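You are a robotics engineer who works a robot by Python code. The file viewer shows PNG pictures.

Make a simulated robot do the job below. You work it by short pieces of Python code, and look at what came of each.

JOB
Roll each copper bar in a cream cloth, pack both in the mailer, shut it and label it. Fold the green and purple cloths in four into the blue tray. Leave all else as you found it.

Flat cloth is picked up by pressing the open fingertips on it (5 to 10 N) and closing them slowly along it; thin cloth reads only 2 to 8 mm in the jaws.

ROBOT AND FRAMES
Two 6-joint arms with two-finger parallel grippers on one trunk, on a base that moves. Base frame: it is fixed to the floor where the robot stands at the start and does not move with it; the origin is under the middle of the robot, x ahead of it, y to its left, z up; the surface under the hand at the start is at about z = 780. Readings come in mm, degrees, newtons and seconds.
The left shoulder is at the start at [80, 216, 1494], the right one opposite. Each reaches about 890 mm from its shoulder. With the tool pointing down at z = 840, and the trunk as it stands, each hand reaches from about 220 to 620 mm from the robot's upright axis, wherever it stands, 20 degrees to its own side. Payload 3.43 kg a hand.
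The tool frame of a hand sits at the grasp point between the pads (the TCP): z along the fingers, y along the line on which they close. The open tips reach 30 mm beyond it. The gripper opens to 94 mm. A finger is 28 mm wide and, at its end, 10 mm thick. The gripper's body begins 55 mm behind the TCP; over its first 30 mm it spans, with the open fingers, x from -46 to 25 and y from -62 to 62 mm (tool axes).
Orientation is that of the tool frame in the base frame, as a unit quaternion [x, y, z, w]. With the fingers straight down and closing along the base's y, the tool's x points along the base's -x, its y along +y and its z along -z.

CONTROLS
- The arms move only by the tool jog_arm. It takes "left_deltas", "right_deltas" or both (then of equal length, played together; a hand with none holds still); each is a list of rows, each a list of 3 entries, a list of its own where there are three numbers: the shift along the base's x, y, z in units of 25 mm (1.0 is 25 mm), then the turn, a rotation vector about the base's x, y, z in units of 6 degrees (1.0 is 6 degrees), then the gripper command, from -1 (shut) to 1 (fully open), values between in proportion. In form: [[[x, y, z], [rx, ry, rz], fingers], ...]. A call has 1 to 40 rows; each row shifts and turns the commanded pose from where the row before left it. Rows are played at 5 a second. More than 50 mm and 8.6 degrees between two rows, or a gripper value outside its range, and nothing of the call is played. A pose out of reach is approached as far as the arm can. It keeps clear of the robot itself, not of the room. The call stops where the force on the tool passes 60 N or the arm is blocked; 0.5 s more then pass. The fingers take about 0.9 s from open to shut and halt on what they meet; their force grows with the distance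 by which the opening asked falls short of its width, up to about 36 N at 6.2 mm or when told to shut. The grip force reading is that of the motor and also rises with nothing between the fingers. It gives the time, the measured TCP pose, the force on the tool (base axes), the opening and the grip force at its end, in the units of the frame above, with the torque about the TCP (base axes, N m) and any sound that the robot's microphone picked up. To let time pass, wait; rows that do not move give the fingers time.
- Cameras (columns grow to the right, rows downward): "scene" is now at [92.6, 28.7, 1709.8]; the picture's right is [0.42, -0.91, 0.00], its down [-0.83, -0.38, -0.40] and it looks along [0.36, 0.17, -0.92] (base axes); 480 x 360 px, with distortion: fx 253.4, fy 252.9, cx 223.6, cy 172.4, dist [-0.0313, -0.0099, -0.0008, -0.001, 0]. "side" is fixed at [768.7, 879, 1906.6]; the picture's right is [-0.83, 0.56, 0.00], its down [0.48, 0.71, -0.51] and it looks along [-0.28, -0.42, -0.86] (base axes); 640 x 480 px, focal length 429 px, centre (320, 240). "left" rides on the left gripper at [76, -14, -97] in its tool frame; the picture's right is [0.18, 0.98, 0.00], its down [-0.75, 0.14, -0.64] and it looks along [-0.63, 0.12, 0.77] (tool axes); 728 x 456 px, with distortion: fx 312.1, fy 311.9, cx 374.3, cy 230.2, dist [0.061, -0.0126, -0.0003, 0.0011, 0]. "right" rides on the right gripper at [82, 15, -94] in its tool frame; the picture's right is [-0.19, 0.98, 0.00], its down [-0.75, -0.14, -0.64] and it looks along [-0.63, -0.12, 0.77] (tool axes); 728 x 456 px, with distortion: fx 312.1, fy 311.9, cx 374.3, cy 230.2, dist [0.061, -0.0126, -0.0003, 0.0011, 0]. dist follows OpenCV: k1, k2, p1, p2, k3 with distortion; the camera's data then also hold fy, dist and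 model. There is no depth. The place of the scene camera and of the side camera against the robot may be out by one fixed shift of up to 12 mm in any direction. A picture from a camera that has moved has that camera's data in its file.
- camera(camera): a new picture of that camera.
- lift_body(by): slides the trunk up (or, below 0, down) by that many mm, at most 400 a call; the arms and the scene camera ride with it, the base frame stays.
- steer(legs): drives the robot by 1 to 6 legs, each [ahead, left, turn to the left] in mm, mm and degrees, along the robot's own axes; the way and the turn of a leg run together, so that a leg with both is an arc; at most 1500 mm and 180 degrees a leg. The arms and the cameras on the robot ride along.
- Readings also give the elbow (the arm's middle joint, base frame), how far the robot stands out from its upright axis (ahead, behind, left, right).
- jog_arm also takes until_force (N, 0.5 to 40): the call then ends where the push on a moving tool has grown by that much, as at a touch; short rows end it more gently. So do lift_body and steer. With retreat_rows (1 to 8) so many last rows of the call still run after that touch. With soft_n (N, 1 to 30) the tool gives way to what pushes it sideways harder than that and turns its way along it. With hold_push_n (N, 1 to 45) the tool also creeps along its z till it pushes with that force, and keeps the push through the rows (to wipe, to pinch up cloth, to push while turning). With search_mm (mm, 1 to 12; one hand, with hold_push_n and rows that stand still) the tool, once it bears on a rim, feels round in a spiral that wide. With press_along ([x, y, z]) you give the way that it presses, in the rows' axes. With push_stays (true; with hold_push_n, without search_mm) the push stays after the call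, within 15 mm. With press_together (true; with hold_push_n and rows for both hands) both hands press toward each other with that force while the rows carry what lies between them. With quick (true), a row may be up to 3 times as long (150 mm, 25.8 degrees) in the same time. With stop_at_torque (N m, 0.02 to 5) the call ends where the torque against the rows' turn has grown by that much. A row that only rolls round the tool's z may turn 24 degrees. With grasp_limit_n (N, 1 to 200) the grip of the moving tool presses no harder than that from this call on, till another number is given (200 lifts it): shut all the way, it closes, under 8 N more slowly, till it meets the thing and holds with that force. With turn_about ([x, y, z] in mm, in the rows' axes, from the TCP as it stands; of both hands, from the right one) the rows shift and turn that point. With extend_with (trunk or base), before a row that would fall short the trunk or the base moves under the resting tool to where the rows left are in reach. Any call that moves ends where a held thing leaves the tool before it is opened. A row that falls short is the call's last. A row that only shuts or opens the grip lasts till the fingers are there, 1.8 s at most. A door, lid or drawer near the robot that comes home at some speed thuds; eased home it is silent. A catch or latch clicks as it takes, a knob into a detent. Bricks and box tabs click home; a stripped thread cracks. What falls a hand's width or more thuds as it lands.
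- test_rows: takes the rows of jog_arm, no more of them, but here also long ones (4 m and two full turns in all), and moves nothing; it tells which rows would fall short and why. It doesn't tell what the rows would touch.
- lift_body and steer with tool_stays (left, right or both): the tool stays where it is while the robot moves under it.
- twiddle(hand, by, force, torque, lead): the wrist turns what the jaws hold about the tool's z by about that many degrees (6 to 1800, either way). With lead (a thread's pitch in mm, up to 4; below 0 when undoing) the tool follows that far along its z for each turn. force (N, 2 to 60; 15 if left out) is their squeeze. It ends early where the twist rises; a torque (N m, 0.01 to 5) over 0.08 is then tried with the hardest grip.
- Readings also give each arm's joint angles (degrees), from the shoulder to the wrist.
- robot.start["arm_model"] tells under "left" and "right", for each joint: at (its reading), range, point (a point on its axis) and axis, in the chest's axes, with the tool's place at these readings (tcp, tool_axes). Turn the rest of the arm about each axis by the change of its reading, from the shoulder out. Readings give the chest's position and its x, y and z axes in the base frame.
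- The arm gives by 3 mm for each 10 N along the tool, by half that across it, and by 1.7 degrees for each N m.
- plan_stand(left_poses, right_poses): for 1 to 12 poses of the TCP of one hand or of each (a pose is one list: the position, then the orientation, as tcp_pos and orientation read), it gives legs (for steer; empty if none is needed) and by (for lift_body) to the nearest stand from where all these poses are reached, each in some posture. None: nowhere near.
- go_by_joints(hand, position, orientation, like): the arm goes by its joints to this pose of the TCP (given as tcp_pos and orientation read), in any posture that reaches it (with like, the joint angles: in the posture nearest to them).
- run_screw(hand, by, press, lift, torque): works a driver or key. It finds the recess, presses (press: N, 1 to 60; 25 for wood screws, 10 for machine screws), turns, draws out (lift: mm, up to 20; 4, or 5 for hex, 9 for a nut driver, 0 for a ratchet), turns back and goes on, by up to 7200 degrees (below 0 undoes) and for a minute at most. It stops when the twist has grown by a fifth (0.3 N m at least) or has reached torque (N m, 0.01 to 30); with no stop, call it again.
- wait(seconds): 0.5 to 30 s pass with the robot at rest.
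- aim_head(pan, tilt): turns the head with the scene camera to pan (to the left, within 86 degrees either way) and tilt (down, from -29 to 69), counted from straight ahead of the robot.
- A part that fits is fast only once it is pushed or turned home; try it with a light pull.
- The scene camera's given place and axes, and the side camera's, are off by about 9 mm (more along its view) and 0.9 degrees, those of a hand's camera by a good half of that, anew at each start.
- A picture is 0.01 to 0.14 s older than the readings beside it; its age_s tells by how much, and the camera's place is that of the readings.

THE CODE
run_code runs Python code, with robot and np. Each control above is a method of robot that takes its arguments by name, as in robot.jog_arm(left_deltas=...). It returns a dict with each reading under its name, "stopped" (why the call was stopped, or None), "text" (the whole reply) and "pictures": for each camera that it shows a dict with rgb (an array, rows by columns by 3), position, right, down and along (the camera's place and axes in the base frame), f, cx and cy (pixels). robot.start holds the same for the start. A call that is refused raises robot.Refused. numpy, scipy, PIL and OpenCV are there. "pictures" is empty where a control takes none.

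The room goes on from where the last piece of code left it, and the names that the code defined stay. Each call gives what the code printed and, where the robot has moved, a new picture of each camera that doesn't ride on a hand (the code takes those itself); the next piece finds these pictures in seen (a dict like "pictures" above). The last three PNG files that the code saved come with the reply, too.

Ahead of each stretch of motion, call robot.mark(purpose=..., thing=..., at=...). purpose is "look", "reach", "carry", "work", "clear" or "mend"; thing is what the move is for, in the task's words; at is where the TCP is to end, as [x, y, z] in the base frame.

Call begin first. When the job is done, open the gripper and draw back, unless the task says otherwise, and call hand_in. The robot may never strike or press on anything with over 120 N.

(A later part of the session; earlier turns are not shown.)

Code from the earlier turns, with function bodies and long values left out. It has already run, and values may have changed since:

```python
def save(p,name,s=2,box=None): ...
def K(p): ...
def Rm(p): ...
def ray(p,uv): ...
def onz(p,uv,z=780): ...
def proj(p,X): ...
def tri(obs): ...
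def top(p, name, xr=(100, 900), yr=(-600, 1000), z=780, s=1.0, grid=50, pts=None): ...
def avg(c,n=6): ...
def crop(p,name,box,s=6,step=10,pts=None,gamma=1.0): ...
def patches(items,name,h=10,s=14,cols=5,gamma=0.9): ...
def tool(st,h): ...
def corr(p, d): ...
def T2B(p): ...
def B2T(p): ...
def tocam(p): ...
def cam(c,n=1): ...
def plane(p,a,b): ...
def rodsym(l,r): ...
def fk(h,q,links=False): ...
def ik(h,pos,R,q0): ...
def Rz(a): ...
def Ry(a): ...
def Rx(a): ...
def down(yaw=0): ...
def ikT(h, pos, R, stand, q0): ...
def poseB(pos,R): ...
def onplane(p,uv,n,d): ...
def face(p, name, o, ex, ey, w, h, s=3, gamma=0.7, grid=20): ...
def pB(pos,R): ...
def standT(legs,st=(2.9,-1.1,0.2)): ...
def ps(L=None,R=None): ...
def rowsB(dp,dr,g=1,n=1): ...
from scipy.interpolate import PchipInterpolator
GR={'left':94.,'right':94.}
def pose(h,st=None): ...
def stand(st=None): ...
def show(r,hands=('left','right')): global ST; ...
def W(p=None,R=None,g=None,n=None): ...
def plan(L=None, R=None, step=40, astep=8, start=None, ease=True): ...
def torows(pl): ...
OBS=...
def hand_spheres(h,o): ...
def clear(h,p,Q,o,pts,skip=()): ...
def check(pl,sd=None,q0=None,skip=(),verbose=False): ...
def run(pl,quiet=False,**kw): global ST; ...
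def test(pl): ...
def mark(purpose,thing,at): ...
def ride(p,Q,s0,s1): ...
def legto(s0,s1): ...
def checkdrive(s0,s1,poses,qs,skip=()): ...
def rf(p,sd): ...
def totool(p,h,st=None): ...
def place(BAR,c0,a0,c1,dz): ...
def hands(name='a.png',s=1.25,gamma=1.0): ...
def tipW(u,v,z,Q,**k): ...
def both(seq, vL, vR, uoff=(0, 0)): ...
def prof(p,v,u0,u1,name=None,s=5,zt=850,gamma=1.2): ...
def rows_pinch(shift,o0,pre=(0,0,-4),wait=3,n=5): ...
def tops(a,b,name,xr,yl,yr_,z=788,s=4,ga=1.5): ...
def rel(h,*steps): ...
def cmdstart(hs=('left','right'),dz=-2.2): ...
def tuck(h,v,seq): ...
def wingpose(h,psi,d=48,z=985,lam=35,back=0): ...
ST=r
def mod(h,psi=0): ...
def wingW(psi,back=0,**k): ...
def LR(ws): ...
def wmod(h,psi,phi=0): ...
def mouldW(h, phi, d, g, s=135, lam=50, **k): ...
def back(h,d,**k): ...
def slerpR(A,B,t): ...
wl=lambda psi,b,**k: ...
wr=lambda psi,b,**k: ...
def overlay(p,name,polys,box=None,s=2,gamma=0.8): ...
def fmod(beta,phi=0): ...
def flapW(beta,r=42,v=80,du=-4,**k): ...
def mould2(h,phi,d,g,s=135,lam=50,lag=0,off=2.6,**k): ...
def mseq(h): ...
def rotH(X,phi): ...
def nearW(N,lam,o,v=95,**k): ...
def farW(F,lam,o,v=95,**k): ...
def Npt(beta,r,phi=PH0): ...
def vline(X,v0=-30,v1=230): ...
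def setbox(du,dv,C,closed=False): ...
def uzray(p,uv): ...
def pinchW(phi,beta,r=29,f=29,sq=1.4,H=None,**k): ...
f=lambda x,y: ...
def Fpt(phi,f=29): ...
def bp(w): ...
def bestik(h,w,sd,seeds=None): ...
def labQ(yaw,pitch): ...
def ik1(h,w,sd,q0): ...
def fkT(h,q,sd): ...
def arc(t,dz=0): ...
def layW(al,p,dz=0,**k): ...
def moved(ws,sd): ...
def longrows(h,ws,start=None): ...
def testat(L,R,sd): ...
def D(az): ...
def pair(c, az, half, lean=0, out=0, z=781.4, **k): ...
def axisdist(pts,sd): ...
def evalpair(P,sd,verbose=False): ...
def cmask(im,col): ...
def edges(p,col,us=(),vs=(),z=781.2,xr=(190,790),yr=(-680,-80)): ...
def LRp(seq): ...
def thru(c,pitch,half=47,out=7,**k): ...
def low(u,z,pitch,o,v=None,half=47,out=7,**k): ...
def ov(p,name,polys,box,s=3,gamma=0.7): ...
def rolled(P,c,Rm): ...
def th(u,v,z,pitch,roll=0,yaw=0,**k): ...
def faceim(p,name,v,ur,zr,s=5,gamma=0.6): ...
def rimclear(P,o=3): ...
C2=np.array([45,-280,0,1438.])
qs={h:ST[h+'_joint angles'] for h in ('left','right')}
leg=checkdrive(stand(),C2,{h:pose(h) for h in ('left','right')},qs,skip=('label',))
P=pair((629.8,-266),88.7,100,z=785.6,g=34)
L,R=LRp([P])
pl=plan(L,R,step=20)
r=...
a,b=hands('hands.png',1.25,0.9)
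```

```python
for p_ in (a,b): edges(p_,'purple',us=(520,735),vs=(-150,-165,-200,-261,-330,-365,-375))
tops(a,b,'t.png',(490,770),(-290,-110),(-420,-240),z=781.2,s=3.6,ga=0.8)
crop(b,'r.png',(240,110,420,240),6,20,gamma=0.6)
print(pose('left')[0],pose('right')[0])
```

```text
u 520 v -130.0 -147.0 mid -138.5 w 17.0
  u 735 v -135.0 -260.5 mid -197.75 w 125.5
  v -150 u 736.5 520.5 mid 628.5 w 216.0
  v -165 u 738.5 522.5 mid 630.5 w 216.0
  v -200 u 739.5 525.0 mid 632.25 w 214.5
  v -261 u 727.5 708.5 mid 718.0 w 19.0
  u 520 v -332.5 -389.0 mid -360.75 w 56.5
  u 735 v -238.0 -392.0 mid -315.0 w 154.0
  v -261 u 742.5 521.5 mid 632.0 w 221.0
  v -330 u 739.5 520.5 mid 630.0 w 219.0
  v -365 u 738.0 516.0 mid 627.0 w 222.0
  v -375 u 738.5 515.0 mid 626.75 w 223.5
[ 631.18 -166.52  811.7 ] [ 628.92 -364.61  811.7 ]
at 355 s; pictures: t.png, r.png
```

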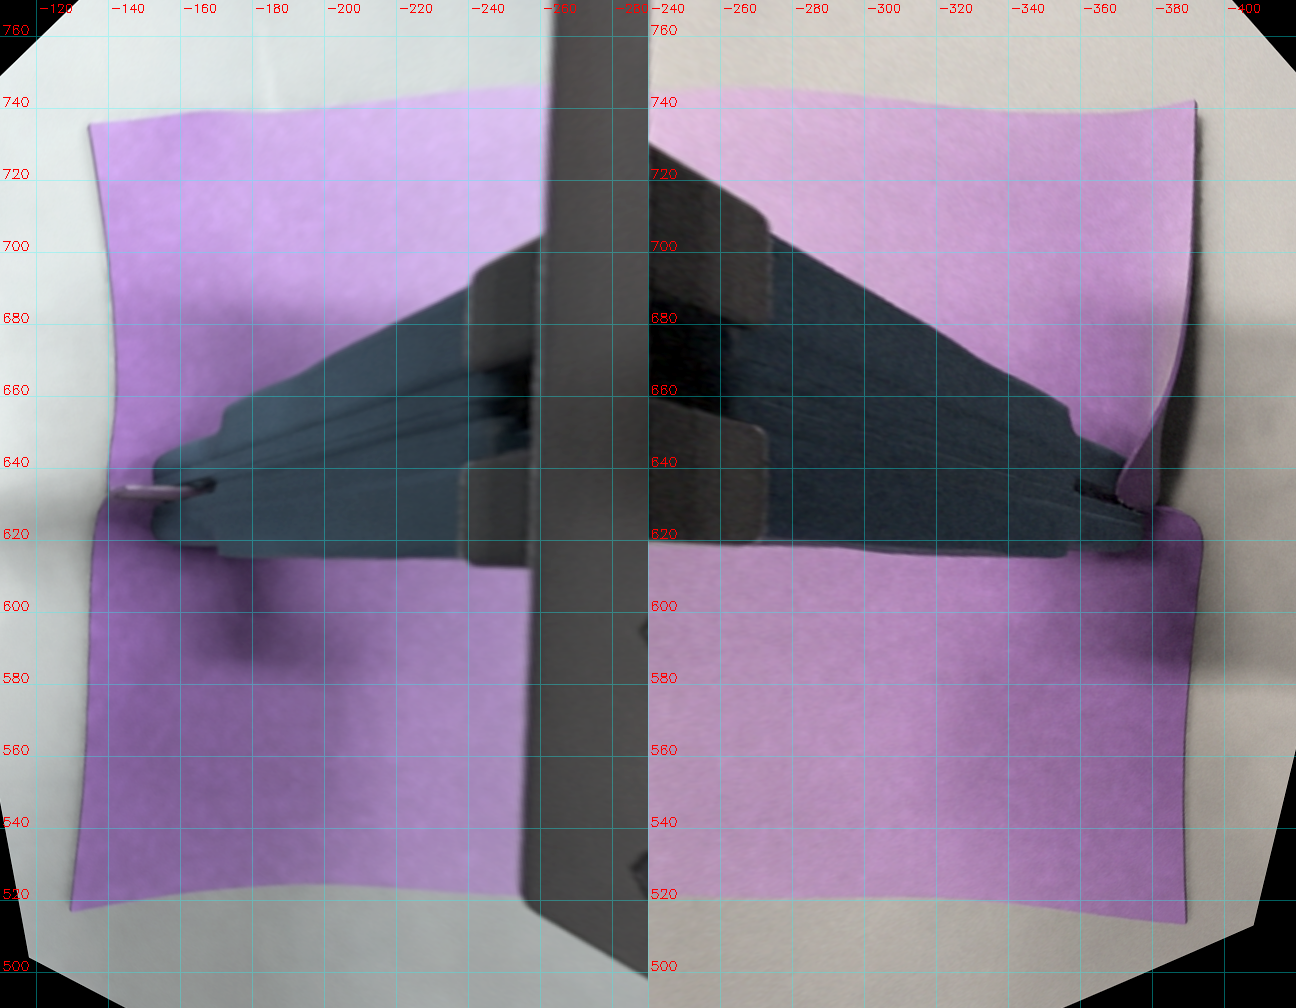

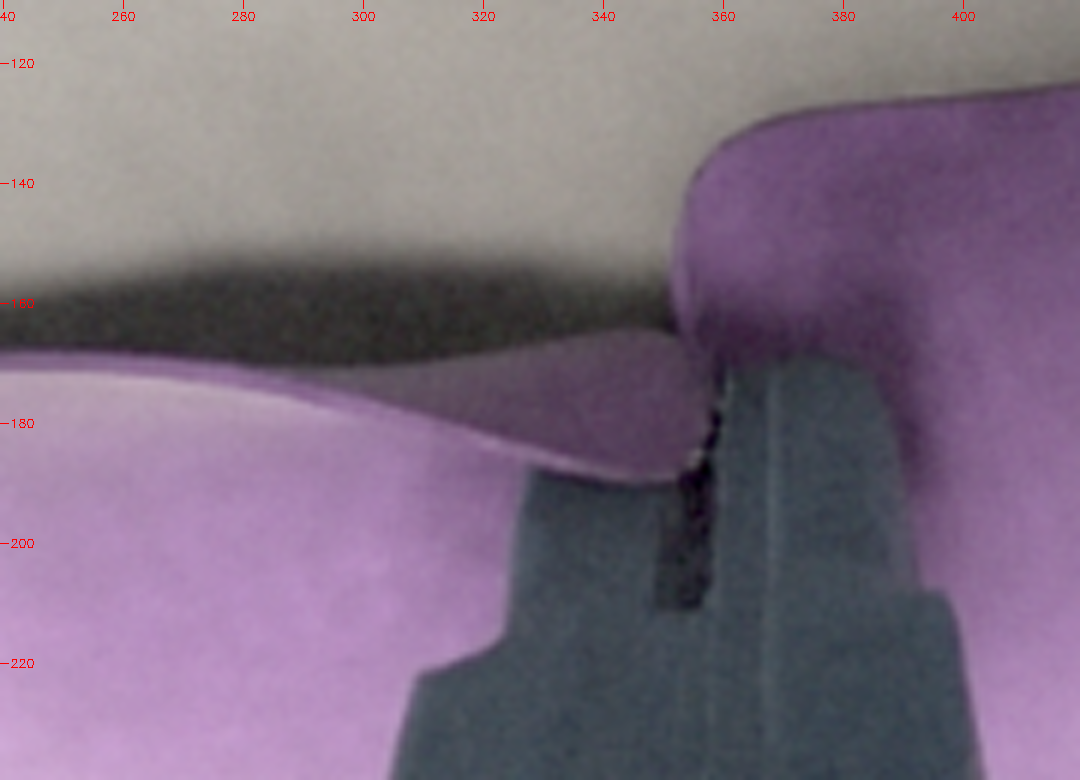

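```python
UC=316; V0=-247
lay=[pair((UC,V0),180,100,z=903),pair((UC,V0-48),180,100,lean=-6,z=864),pair((UC,V0-123),180,100,lean=-14,z=790.5)]
for sd in [(-75,-405,0,1438),(-75,-370,0,1438),(-95,-400,0,1438),(-110,-432,0,1438),(-90,-420,8,1438),(-100,-350,0,1438)]:
    print(sd)
    for P in lay: evalpair(P,np.array(sd,float),True)
```

```text
(-75, -405, 0, 1438)
    [([-15, -21, 0, 127, 0, -106, 15], np.float64(0.0), 229, (189, 'box')), ([-42, 35, 0, 58, 0, -92, -138], np.float64(0.0), 261, (183, 'box'))] apart 53
    [([-32, -17, 0, 117, -5, -103, 31], np.float64(0.0), 226, (135, 'tray')), ([-36, 26, 0, 65, 5, -88, -144], np.float64(0.0), 255, (135, 'tray'))] apart 37
    [([-48, -5, 0, 92, -9, -97, 48], np.float64(0.0), 203, (35, 'tray')), ([-25, 18, 0, 63, 13, -75, -157], np.float64(0.0), 261, (33, 'tray'))] apart 15
(-75, -370, 0, 1438)
    [([-24, -19, 0, 126, 0, -106, 24], np.float64(0.0), 229, (189, 'box')), ([-39, 30, 0, 66, 0, -96, -141], np.float64(0.0), 257, (183, 'box'))] apart 45
    [([-38, -14, 0, 114, -5, -104, 37], np.float64(0.0), 219, (135, 'tray')), ([-33, 22, 0, 71, 5, -90, -147], np.float64(0.0), 254, (135, 'tray'))] apart 26
    [([-52, -1, 0, 88, -9, -98, 52], np.float64(0.0), 195, (35, 'tray')), ([-21, 15, 0, 67, 13, -77, -161], np.float64(0.0), 263, (33, 'tray'))] apart 3
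(-95, -400, 0, 1438)
    [([-15, -18, 0, 125, 0, -107, 15], np.float64(0.0), 229, (189, 'box')), ([-41, 37, 0, 53, 0, -90, -139], np.float64(0.0), 274, (183, 'box'))] apart 49
    [([-30, -14, 0, 114, -5, -103, 29], np.float64(0.0), 226, (135, 'tray')), ([-34, 29, 0, 61, 5, -86, -146], np.float64(0.0), 268, (135, 'tray'))] apart 32
    [([-46, -3, 0, 89, -10, -97, 46], np.float64(0.0), 206, (35, 'tray')), ([-24, 21, 0, 58, 13, -74, -159], np.float64(0.0), 275, (33, 'tray'))] apart 14
(-110, -432, 0, 1438)
    [([-7, -16, 0, 123, 0, -107, 7], np.float64(0.0), 224, (189, 'box')), ([-42, 47, 0, 35, 0, -82, -138], np.float64(0.0), 296, (183, 'box'))] apart 57
    [([-23, -14, 0, 114, -6, -103, 22], np.float64(0.0), 230, (135, 'tray')), ([-36, 36, 0, 49, 5, -81, -144], np.float64(0.0), 283, (135, 'tray'))] apart 41
    [([-41, -4, 0, 91, -11, -96, 40], np.float64(0.0), 216, (35, 'tray')), ([-26, 27, 0, 48, 13, -70, -158], np.float64(0.0), 288, (33, 'tray'))] apart 27
(-90, -420, 8, 1438)
    [([-19, -14, 0, 122, 0, -108, 11], np.float64(0.0), 229, (189, 'box')), ([-35, 33, 0, 61, 0, -94, -137], np.float64(0.0), 277, (183, 'box'))] apart 56
    [([-34, -11, 0, 112, -6, -103, 25], np.float64(0.0), 223, (135, 'tray')), ([-29, 24, 0, 68, 5, -89, -143], np.float64(0.0), 269, (135, 'tray'))] apart 40
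    [([-50, -1, 0, 87, -10, -96, 42], np.float64(0.0), 199, (35, 'tray')), ([-18, 16, 0, 66, 13, -76, -156], np.float64(0.0), 269, (33, 'tray'))] apart 16
(-100, -350, 0, 1438)
    [([-25, -14, 0, 122, 0, -108, 25], np.float64(0.0), 229, (189, 'box')), ([-36, 31, 0, 63, 0, -95, -144], np.float64(0.0), 271, (183, 'box'))] apart 36
    [([-38, -9, 0, 110, -5, -104, 37], np.float64(0.0), 218, (135, 'tray')), ([-29, 24, 0, 68, 5, -89, -150], np.float64(0.0), 269, (135, 'tray'))] apart 16
    [([-51, 4, 0, 82, -9, -97, 51], np.float64(0.0), 197, (35, 'tray')), ([-18, 19, 0, 62, 14, -77, -165], np.float64(0.0), 280, (33, 'tray'))] apart -1
at 355 s; pictures: none, as the robot has not moved
```

```python
C4=np.array([-100,-425,0,1438.])
sd=stand(); off=sd[:2]-C4[:2]; cE=np.array([UC,V0])+off; print(cE)
H=99.2
seq=[pair((629,-266),89.3,H,z=805),pair((622,-265),90,H,z=870),pair((600,-252),100,H,z=910),pair((535,-190),138,H,z=914),pair(cE,180,H,z=905)]
L,R=LRp(seq)
pl=plan(L,R,step=30,astep=6.5,start=cmdstart(dz=-2.5)); q=check(pl,skip=('label',))
t=robot.test_rows(**torows(pl))['text']; print(t)
```

```text
[ 461.1  -104.86]
rows 20 clear {'left': (61, 'box', 'finger', 20), 'right': (81, 'table', 'hand', 0)} ik err {'left': 0, 'right': 0} jump {'left': 10, 'right': 11} hands apart (54, 20) q end {'left': [-9.0, -18.0, 0.0, 125.0, 0.0, -107.0, 9.0], 'right': [-42.0, 42.0, 0.0, 44.0, 0.0, -87.0, -138.0]}
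every row is in reach
at 355 s; pictures: scene, side
```

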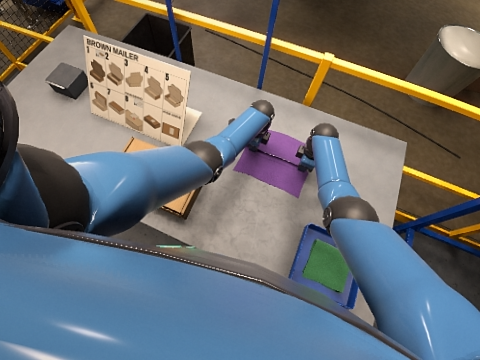

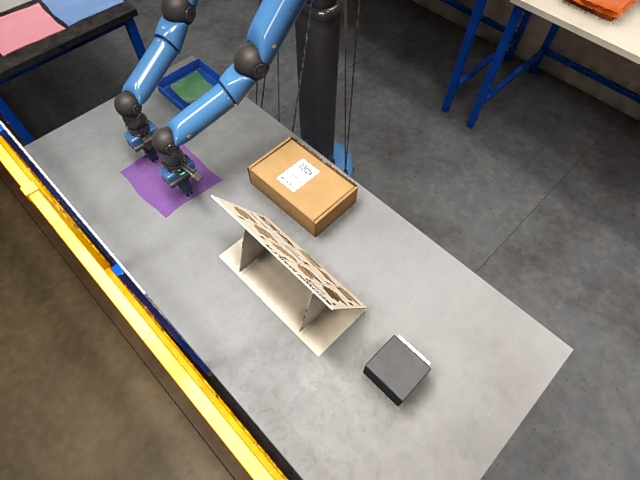

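```python
key=np.array([[629,-266,89.3,805],[622,-265,90,870],[600,-252,100,910],[535,-190,138,914],[cE[0],cE[1],180,905]])
tt=np.array([0,1,1.9,3.6,5.5]); f=PchipInterpolator(tt,key)
seq=[pair(k[:2],k[2],H,z=k[3]) for k in f(np.linspace(0,5.5,14))]
L,R=LRp(seq)
pl=plan(L,R,step=30,astep=6.5,start=cmdstart(dz=-2.5)); q=check(pl,skip=('label',))
print(np.linalg.norm(pl['left'][0]-pl['right'][0],axis=1).round(1))
t=robot.test_rows(**torows(pl))['text']; print(t)
if t.startswith('every'):
    mark('carry','purple cloth',L[-1]['p'])
    r=run(pl)
    a,b=hands('hands.png',1.25,0.9)
    s=cam('side'); crop(s,'s.png',(140,60,320,220),5,20)
```

```text
rows 20 clear {'left': (61, 'box', 'finger', 20), 'right': (81, 'table', 'hand', 0)} ik err {'left': 0, 'right': 0} jump {'left': 10, 'right': 10} hands apart (54, 20) q end {'left': [-9.0, -18.0, 0.0, 125.0, 0.0, -107.0, 9.0], 'right': [-42.0, 42.0, 0.0, 44.0, 0.0, -87.0, -138.0]}
[198.1 198.3 198.4 198.4 198.4 198.4 198.4 198.4 198.4 198.4 198.4 198.4 198.4 198.4 198.4 198.4 198.4 198.4 198.4 198.4 198.4]
every row is in reach
t=359.8 stopped=None stand=[  48.3 -282.8    0.1 1437.8]
 left: p=[ 361.9 -104.5  934.2] z=[ 0.   -0.01 -1.  ] x=[-1. -0. -0.] F=[ 2.6 -2.7  2.9] T=[ 0.37  0.22 -0.1 ] open=2.2 grip=35.8
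 right: p=[ 558.8 -105.5  931.1] z=[-0.   -0.01 -1.  ] x=[ 1. -0. -0.] F=[ 1.9  1.1 -1.1] T=[-0.21  0.15 -0.34] open=2.0 grip=36.0
 left joints allow a turn about the tool's z of: [180.0, -160.0]
 right joints allow a turn about the tool's z of: [310.0, -30.0]
at 360 s; pictures: scene, side, hands.png, s.png
```

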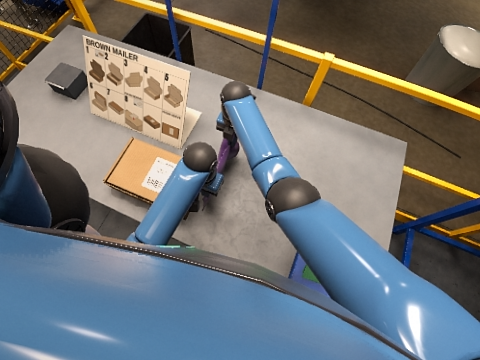

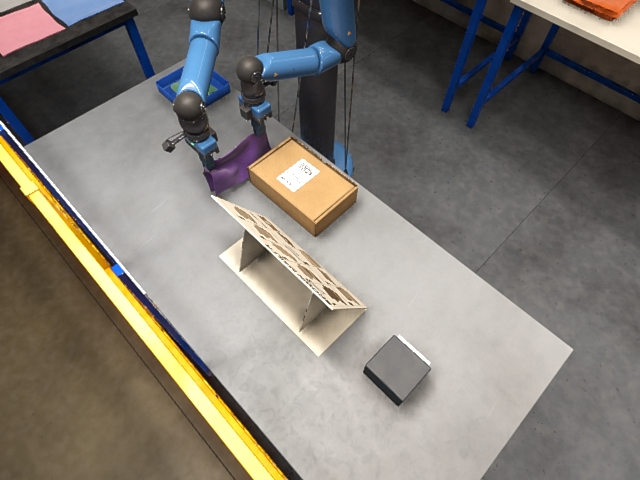

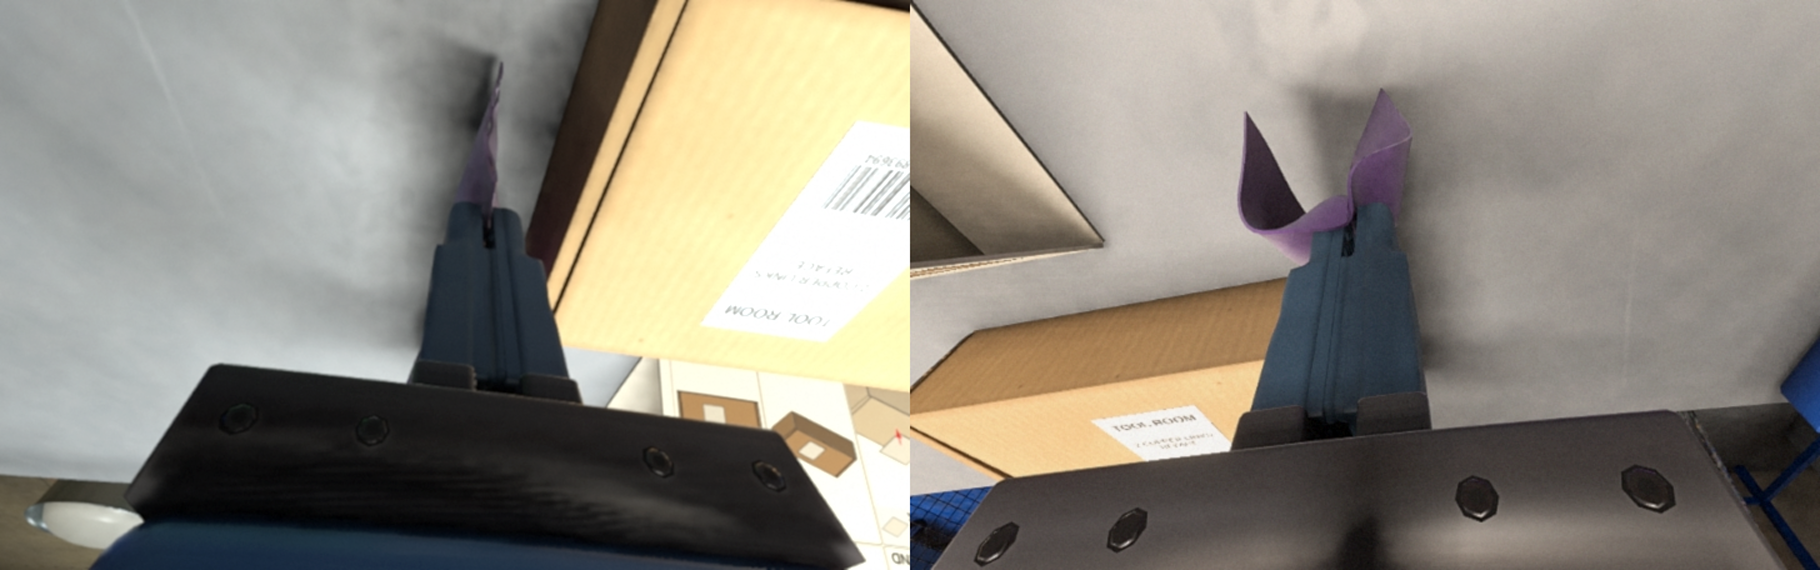

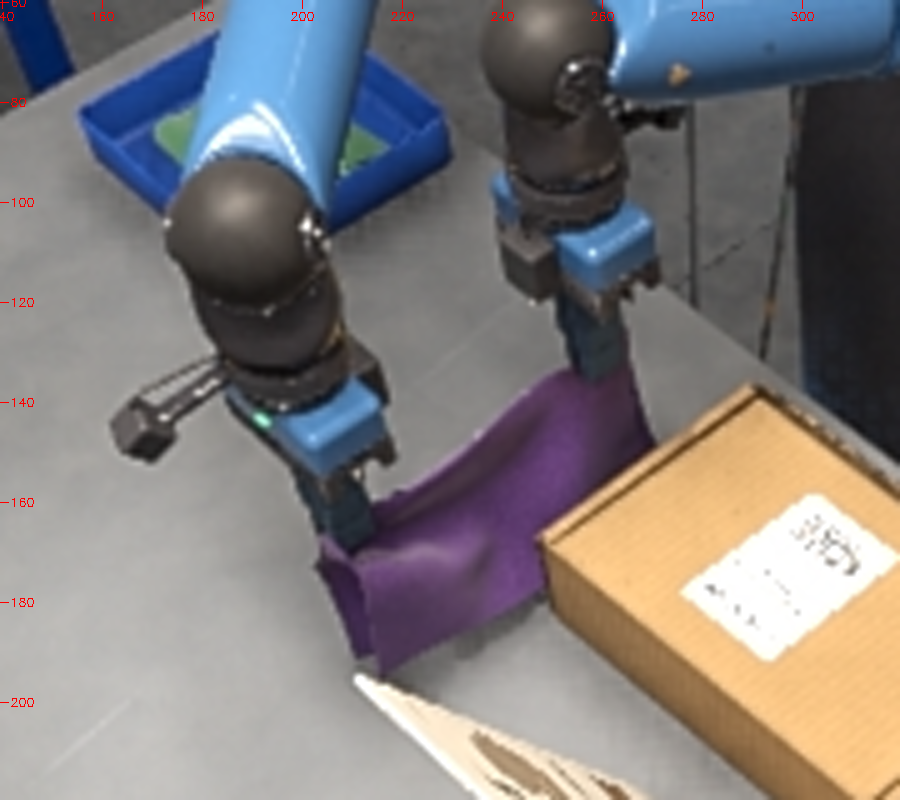

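```python
qs={h:ST[h+'_joint angles'] for h in ('left','right')}
C4=np.array([-97,-417,0,1438.])
leg=checkdrive(stand(),C4,{h:pose(h) for h in ('left','right')},qs,skip=('label',))
mark('carry','purple cloth',pose('left')[0]+np.r_[C4[:2]-stand()[:2],0])
r=robot.steer(legs=[leg]); show(r)
a,b=hands('hands.png',1.25,0.8)
s=cam('side'); crop(s,'s.png',(150,40,310,180),6,20)
faceim_=None
```

```text
leg [-145.4 -134.1   -0.1] {'left': (61, 'box', 'finger', np.float64(0.0)), 'right': (100, 'box', 'finger', np.float64(0.17))}
t=362.5 stopped=None stand=[ -97.3 -419.3    0.1 1437.8]
 left: p=[ 217.2 -240.6  934.3] z=[ 0. -0. -1.] x=[-1.  0. -0.] F=[ 1.9 -1.8  2.7] T=[ 0.23  0.26 -0.2 ] open=2.2 grip=35.4
 right: p=[ 413.8 -242.   931.6] z=[-0.   -0.01 -1.  ] x=[ 1. -0. -0.] F=[ 1.5  1.8 -1.7] T=[-0.43  0.05 -0.1 ] open=2.0 grip=36.1
at 363 s; pictures: scene, side, hands.png, s.png
```

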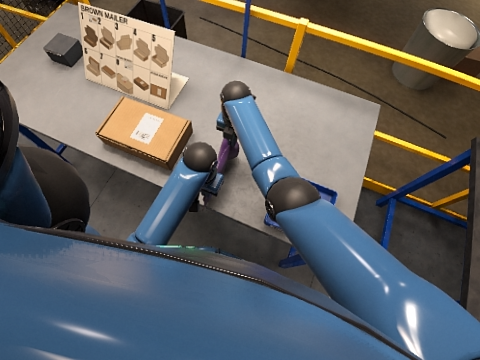

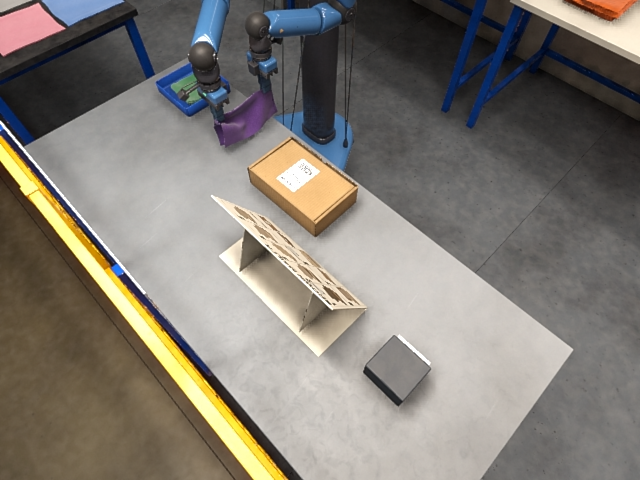

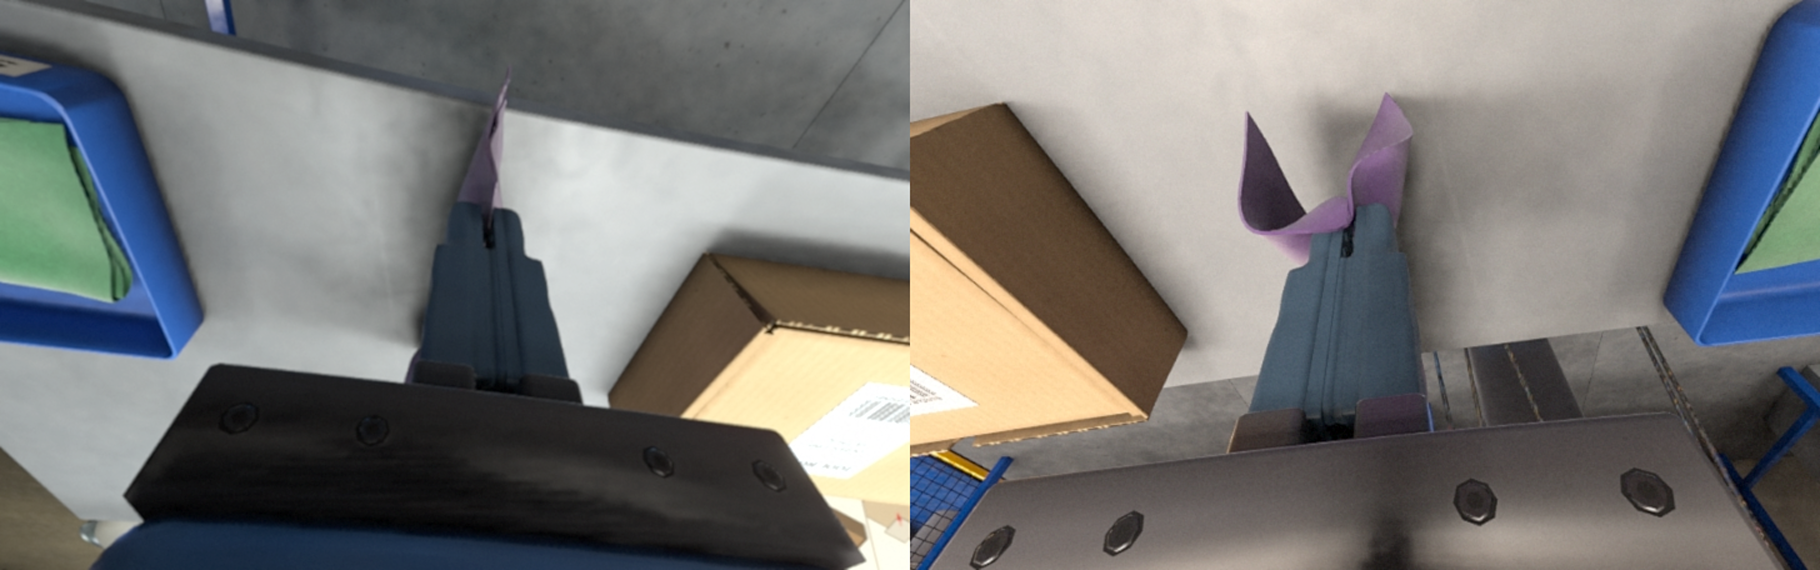

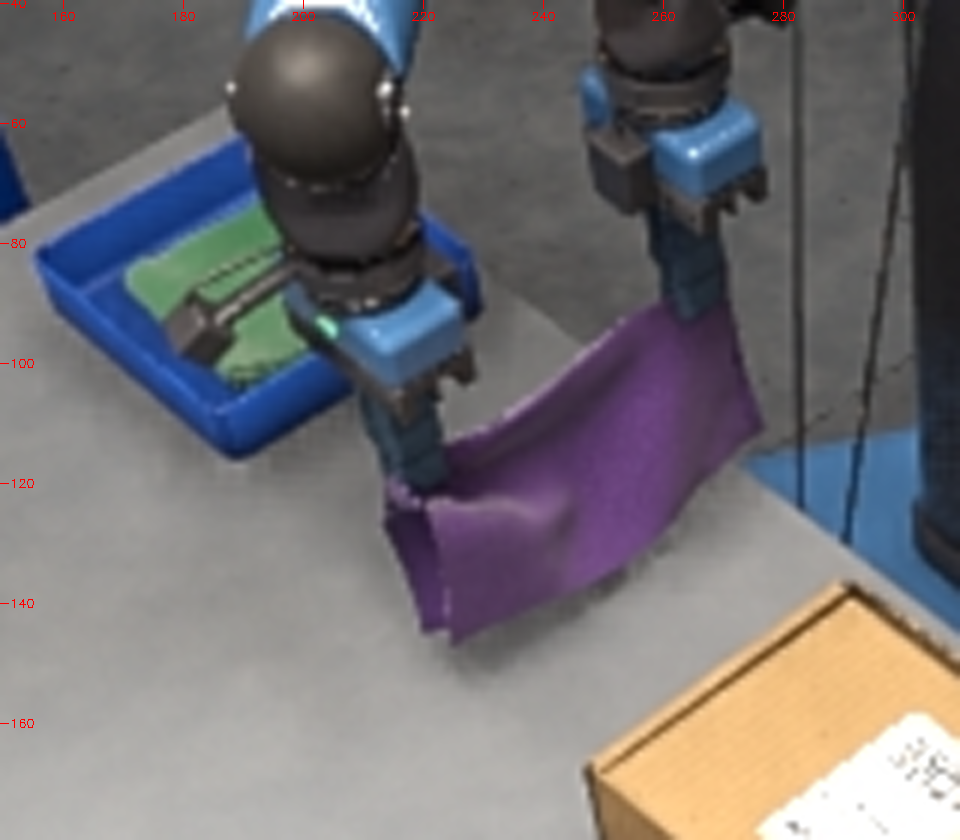

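```python
for z in (790,800): print(onz(a,(508/1.25,68/1.25),z).round(0), onz(b,((1247-910)/1.25,111/1.25),z+12).round(0), onz(b,((1386-910)/1.25,93/1.25),z).round(0))
V0=-241; UC=315.5; H=99
offs=[(-16,889,-2),(-50,865,-6),(-84,838,-10),(-113,811,-13),(-133,791,-14)]
seq=[pair((UC,V0+d),180,H,lean=l,z=z) for d,z,l in offs]
L,R=LRp(seq)
pl=plan(L,R,step=16); q=check(pl,skip=('label',))
t=robot.test_rows(**torows(pl))['text']; print(t)
if t.startswith('every'):
    mark('work','purple cloth',L[-1]['p'])
    r=run(pl)
    a,b=hands('hands.png',1.25,0.8)
    s=cam('side'); top(s,'side_top.png',(150,500),(-450,-180),782,2.5,20)
    top(cam('scene'),'sc.png',(150,500),(-450,-180),782,2.5,20)
```

```text
[ 183. -230.  790.] [ 437. -185.  802.] [ 430. -255.  790.]
[ 181. -231.  800.] [ 440. -189.  812.] [ 432. -255.  800.]
rows 14 clear {'left': (36, 'tray', 'finger', 14), 'right': (35, 'tray', 'finger', 14)} ik err {'left': 0, 'right': 0} jump {'left': 4, 'right': 3} hands apart (19, 14) q end {'left': [-44.0, -4.0, 0.0, 91.0, -10.0, -97.0, 44.0], 'right': [-25.0, 23.0, 0.0, 56.0, 13.0, -73.0, -158.0]}
every row is in reach
t=366.7 stopped=None stand=[ -96.  -418.4    0.1 1437.8]
 left: p=[ 217.4 -380.   819.5] z=[ 0.    0.24 -0.97] x=[-1. -0. -0.] F=[ 1.2 -4.6  3.8] T=[ 0.37  0.1  -0.18] open=2.2 grip=36.3
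 right: p=[ 415.1 -381.2  819.8] z=[-0.    0.24 -0.97] x=[ 1. -0. -0.] F=[2.2 1.9 0.2] T=[-0.44  0.37 -0.08] open=2.1 grip=36.5
 left joints allow a turn about the tool's z of: [210.0, -120.0]
 right joints allow a turn about the tool's z of: [330.0, -10.0]
at 367 s; pictures: scene, side, hands.png, side_top.png, sc.png
```

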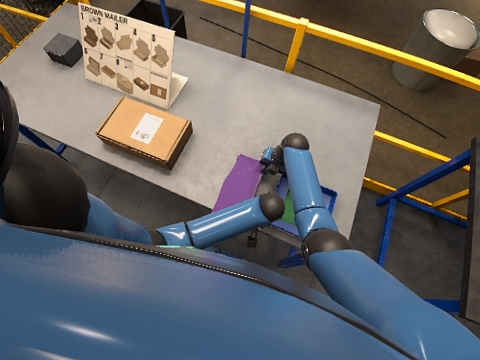

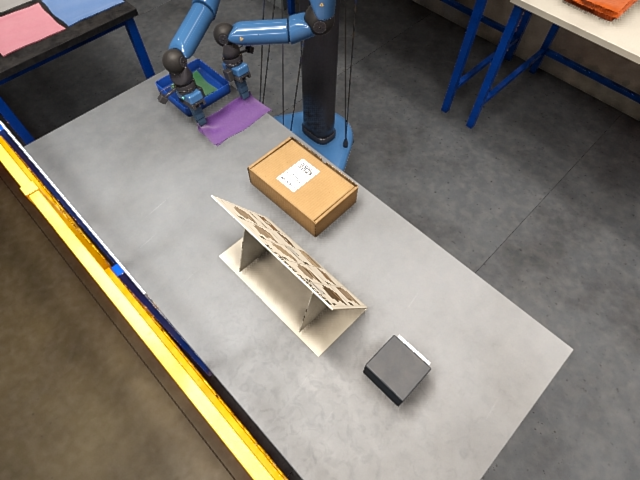

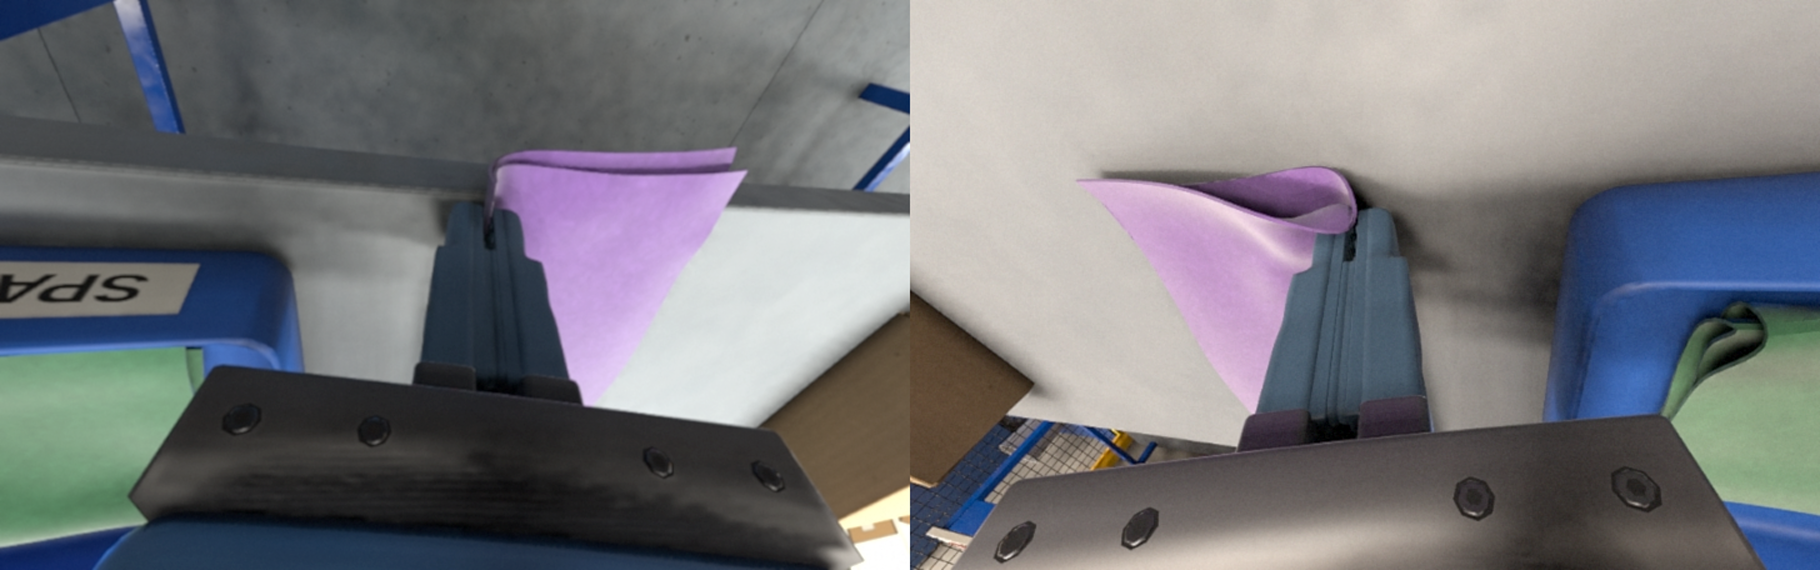

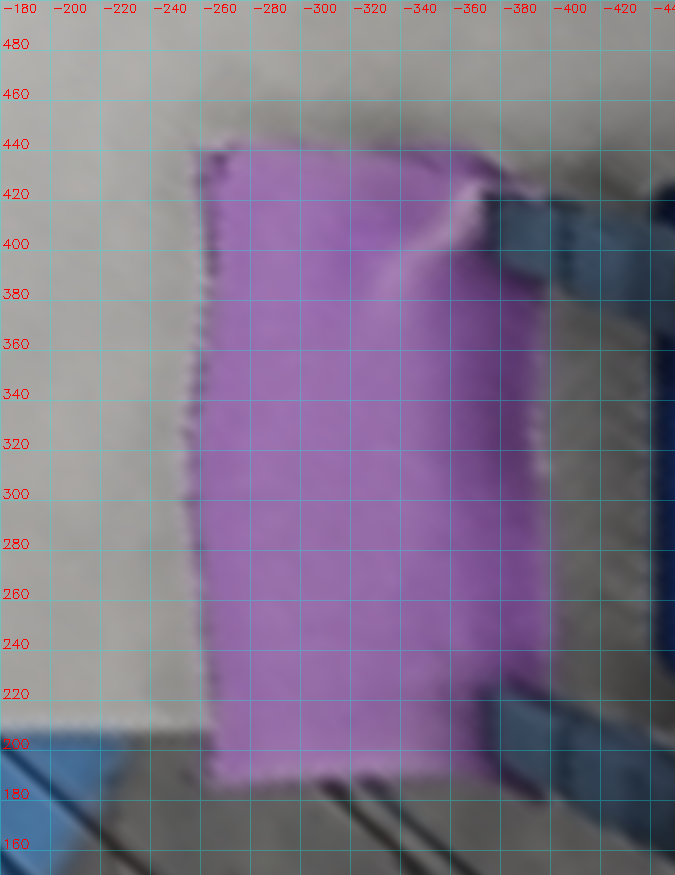

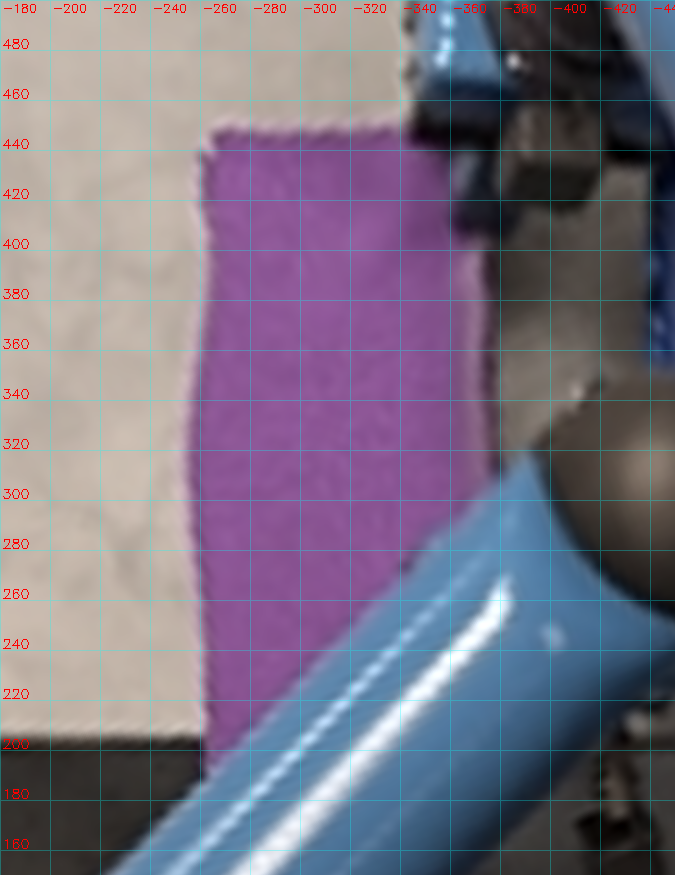

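```python
for nm,uv in (('bottom corner',(737,148)),('top corner',(748,170)),('bottom mid',(620,150)),('top mid',(620,171)),('bottom nr fold',(520,152)),('top nr fold',(520,166))):
    print(nm,[onz(a,np.array(uv)/1.25,z).round(0).tolist() for z in (774,782,788)])
print('edge',onz(a,(735/1.25,206/1.25),780.2).round(1),onz(a,(440/1.25,194/1.25),780.2).round(1))
print('far',onz(b,((1077-910)/1.25,180/1.25),784).round(0))
crop(a,'l.png',(360,90,620,200),5,20,gamma=0.8)
crop(b,'r.png',(120,110,400,240),5,20,gamma=0.7)
sc=cam('side'); crop(sc,'s.png',(190,85,280,150),10,10)
```

```text
bottom corner [[182.0, -266.0, 774.0], [179.0, -275.0, 782.0], [177.0, -282.0, 788.0]]
top corner [[190.0, -253.0, 774.0], [187.0, -263.0, 782.0], [185.0, -271.0, 788.0]]
bottom mid [[186.0, -319.0, 774.0], [183.0, -325.0, 782.0], [181.0, -329.0, 788.0]]
top mid [[194.0, -314.0, 774.0], [191.0, -321.0, 782.0], [189.0, -326.0, 788.0]]
bottom nr fold [[190.0, -359.0, 774.0], [187.0, -363.0, 782.0], [185.0, -365.0, 788.0]]
top nr fold [[195.0, -357.0, 774.0], [192.0, -361.0, 782.0], [190.0, -364.0, 788.0]]
edge [ 203.9 -254.5  780.2] [ 205.3 -387.6  780.2]
far [ 443. -261.  784.]
at 367 s; pictures: l.png, r.png, s.png
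```

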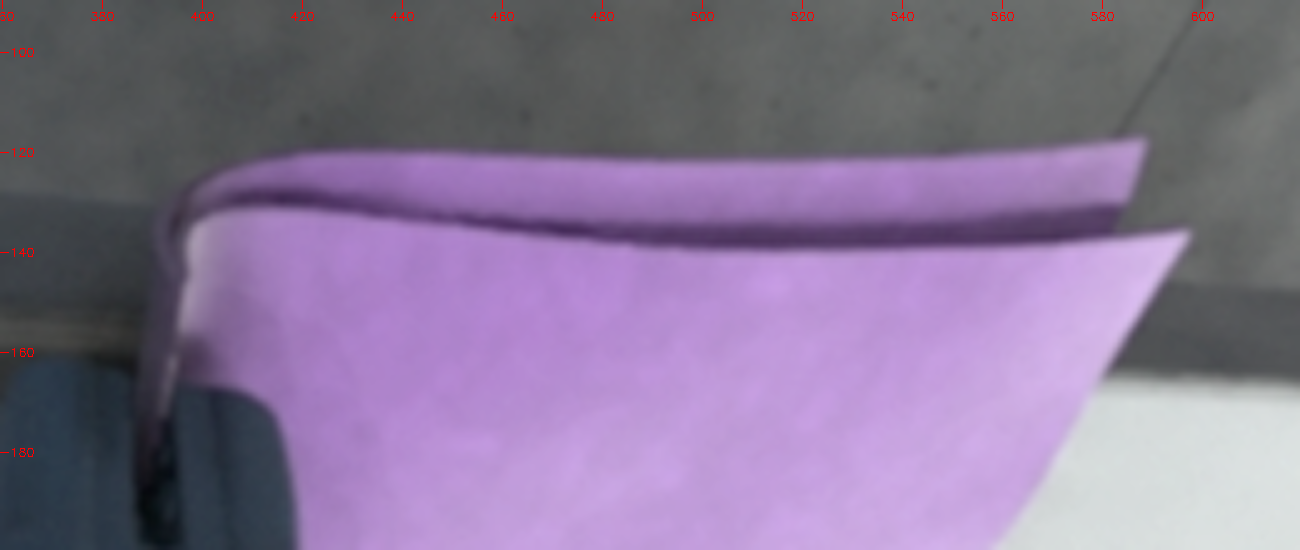

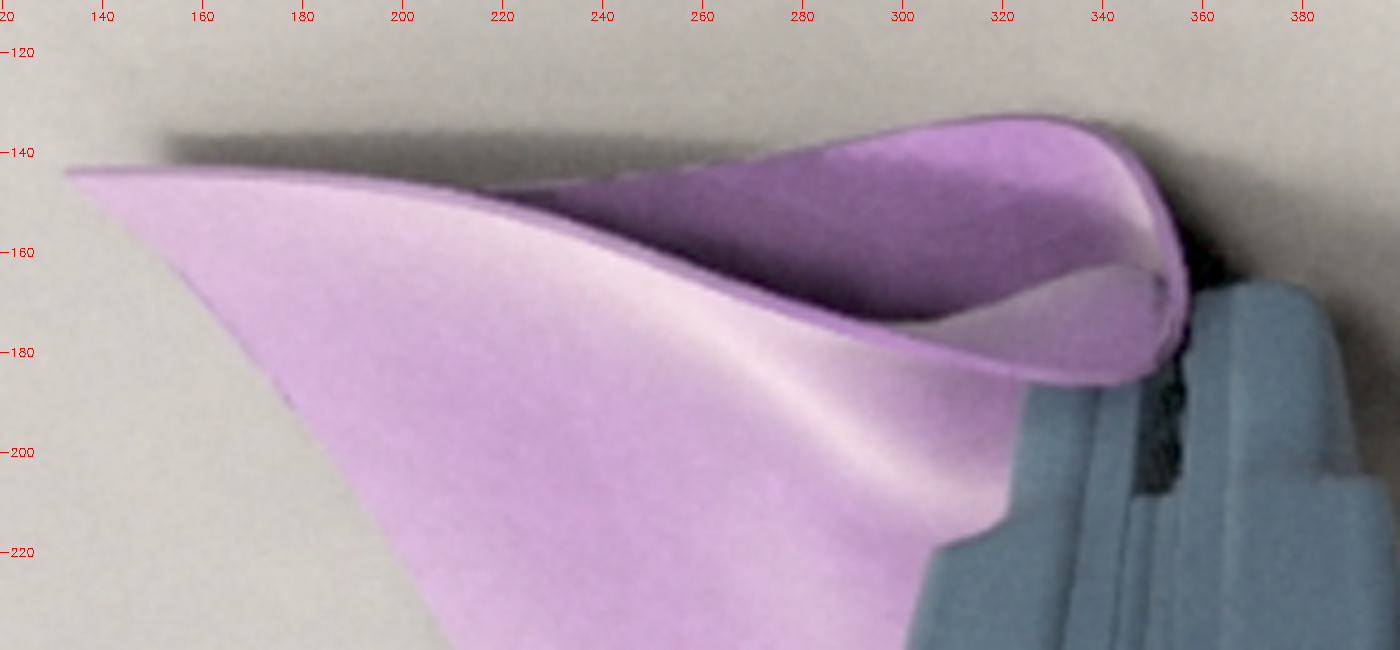

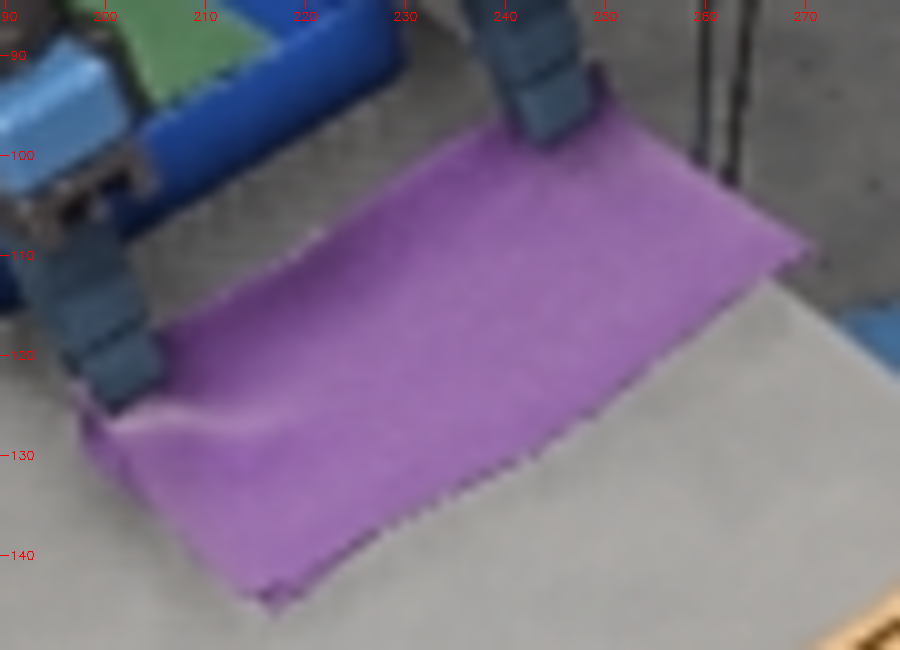

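```python
C3=np.array([-205,-432,0,1438.]); sd=stand(); off=sd[:2]-C3[:2]; print(off)
VC=-326
v1=V0-133
pre=[pair((UC-6,v1),180,H,lean=-14,z=791,g=0,n=1.6)]
rel_=[pair((UC-6,v1-3),180,H,lean=-14,z=791.5,g=13,n=1.4),pair((UC-6,v1-10),180,H,lean=-14,z=794,g=26,n=1.6),pair((UC-6,v1-13),180,H,lean=-14,z=818,g=28)]
fin=low(160+off[0],822,52,54,v=VC+off[1]); cF=(fin['left']['p']+30*fin['left']['R'][:,2]+fin['right']['p']+30*fin['right']['R'][:,2])/2; print(cF)
key=np.array([[UC-6,v1-13,180,H,-14,0,818,28],[UC-8,v1-5,168,94,-16,1,850,32],[300,-345,130,72,-27,4,856,44],[cF[0],cF[1],90,47,-38,7,cF[2],54]])
tt=np.array([0,1,2.6,4.4]); f=PchipInterpolator(tt,key)
rot=[pair(k[:2],k[2],k[3],lean=k[4],out=k[5],z=k[6],g=k[7]) for k in f(np.linspace(0,4.4,10)[1:])]
L,R=LRp(pre+rel_+rot)
pl=plan(L,R,step=25,astep=7.5,ease=True); q=check(pl,skip=('label',))
print(pl['left'][2].round(0)); t=robot.test_rows(**torows(pl))['text']; print(t)
```

```text
[109.    13.58]
[ 290.27 -312.42  838.62]
rows 21 clear {'left': (22, 'tray', 'finger', 5), 'right': (17, 'tray', 'finger', 5)} ik err {'left': 0, 'right': 0} jump {'left': 14, 'right': 14} hands apart (8, 6) q end {'left': [-12.0, -29.0, 0.0, 111.0, -0.0, -44.0, -80.0], 'right': [-56.0, -9.0, 0.0, 96.0, -30.0, -62.0, -27.0]}
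[ 0.  0.  0.  7. 15. 23. 27. 29. 31. 33. 36. 38. 40. 42. 44. 46. 48. 49. 51. 52. 54. 54.]
every row is in reach
at 367 s; pictures: scene, side
```

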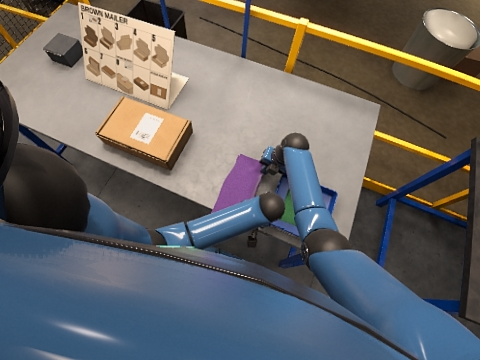

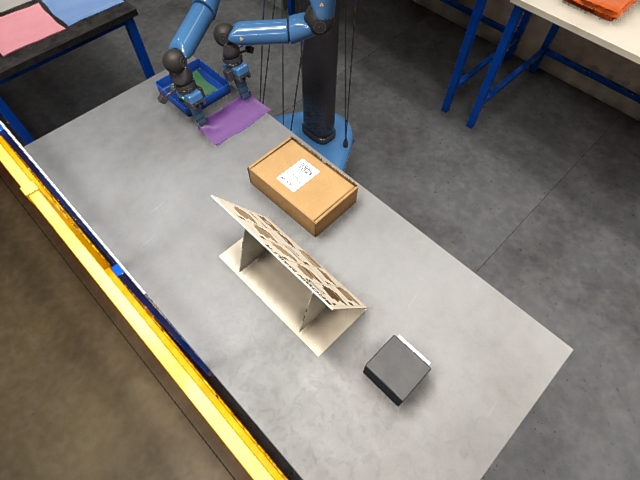

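```python
rel_=[pair((UC-6,v1-3),180,H,lean=-14,z=791.5,g=14,n=1.5),pair((UC-6,v1-10),180,H,lean=-13,z=794,g=26,n=1.8),pair((UC-6,v1-13),180,H,lean=-10,z=818,g=28)]
key=np.array([[UC-6,v1-13,180,H,-10,0,818,28],[UC-8,v1-5,168,94,-10,1,850,32],[300,-345,130,72,-22,4,856,44],[cF[0],cF[1],90,47,-38,7,cF[2],54]])
f=PchipInterpolator(tt,key)
rot=[pair(k[:2],k[2],k[3],lean=k[4],out=k[5],z=k[6],g=k[7]) for k in f(np.linspace(0,4.4,10)[1:])]
L,R=LRp(pre+rel_+rot)
pl=plan(L,R,step=25,astep=7.5,ease=True); q=check(pl,skip=('label',))
t=robot.test_rows(**torows(pl))['text']; print(t)
if t.startswith('every'):
    mark('clear','purple cloth',L[-1]['p'])
    r=run(pl)
    a,b=hands('hands.png',1.25,0.8)
    s=cam('side'); top(s,'side_top.png',(150,500),(-450,-180),782,2.5,20)
```

```text
rows 22 clear {'left': (22, 'tray', 'finger', 6), 'right': (17, 'tray', 'finger', 6)} ik err {'left': 0, 'right': 0} jump {'left': 12, 'right': 14} hands apart (10, 7) q end {'left': [-12.0, -29.0, 0.0, 111.0, -0.0, -44.0, -80.0], 'right': [-56.0, -9.0, 0.0, 96.0, -30.0, -62.0, -27.0]}
every row is in reach
t=371.9 stopped=None stand=[ -96.2 -418.5    0.1 1437.8]
 left: p=[ 272.2 -262.3  862.3] z=[ 0.62 -0.12 -0.78] x=[ 0.07  0.99 -0.09] F=[-1.7 -6.6  4.3] T=[ 0.63 -0.01  0.54] open=53.8 grip=0.0
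 right: p=[ 271.7 -362.3  862.3] z=[ 0.61  0.12 -0.78] x=[ 0.08 -0.99 -0.09] F=[2.2 1.3 0.2] T=[ 0.    0.27 -0.25] open=53.3 grip=0.0
 left joints allow a turn about the tool's z of: [90.0, -250.0]
 right joints allow a turn about the tool's z of: [200.0, -140.0]
at 372 s; pictures: scene, side, hands.png, side_top.png
```

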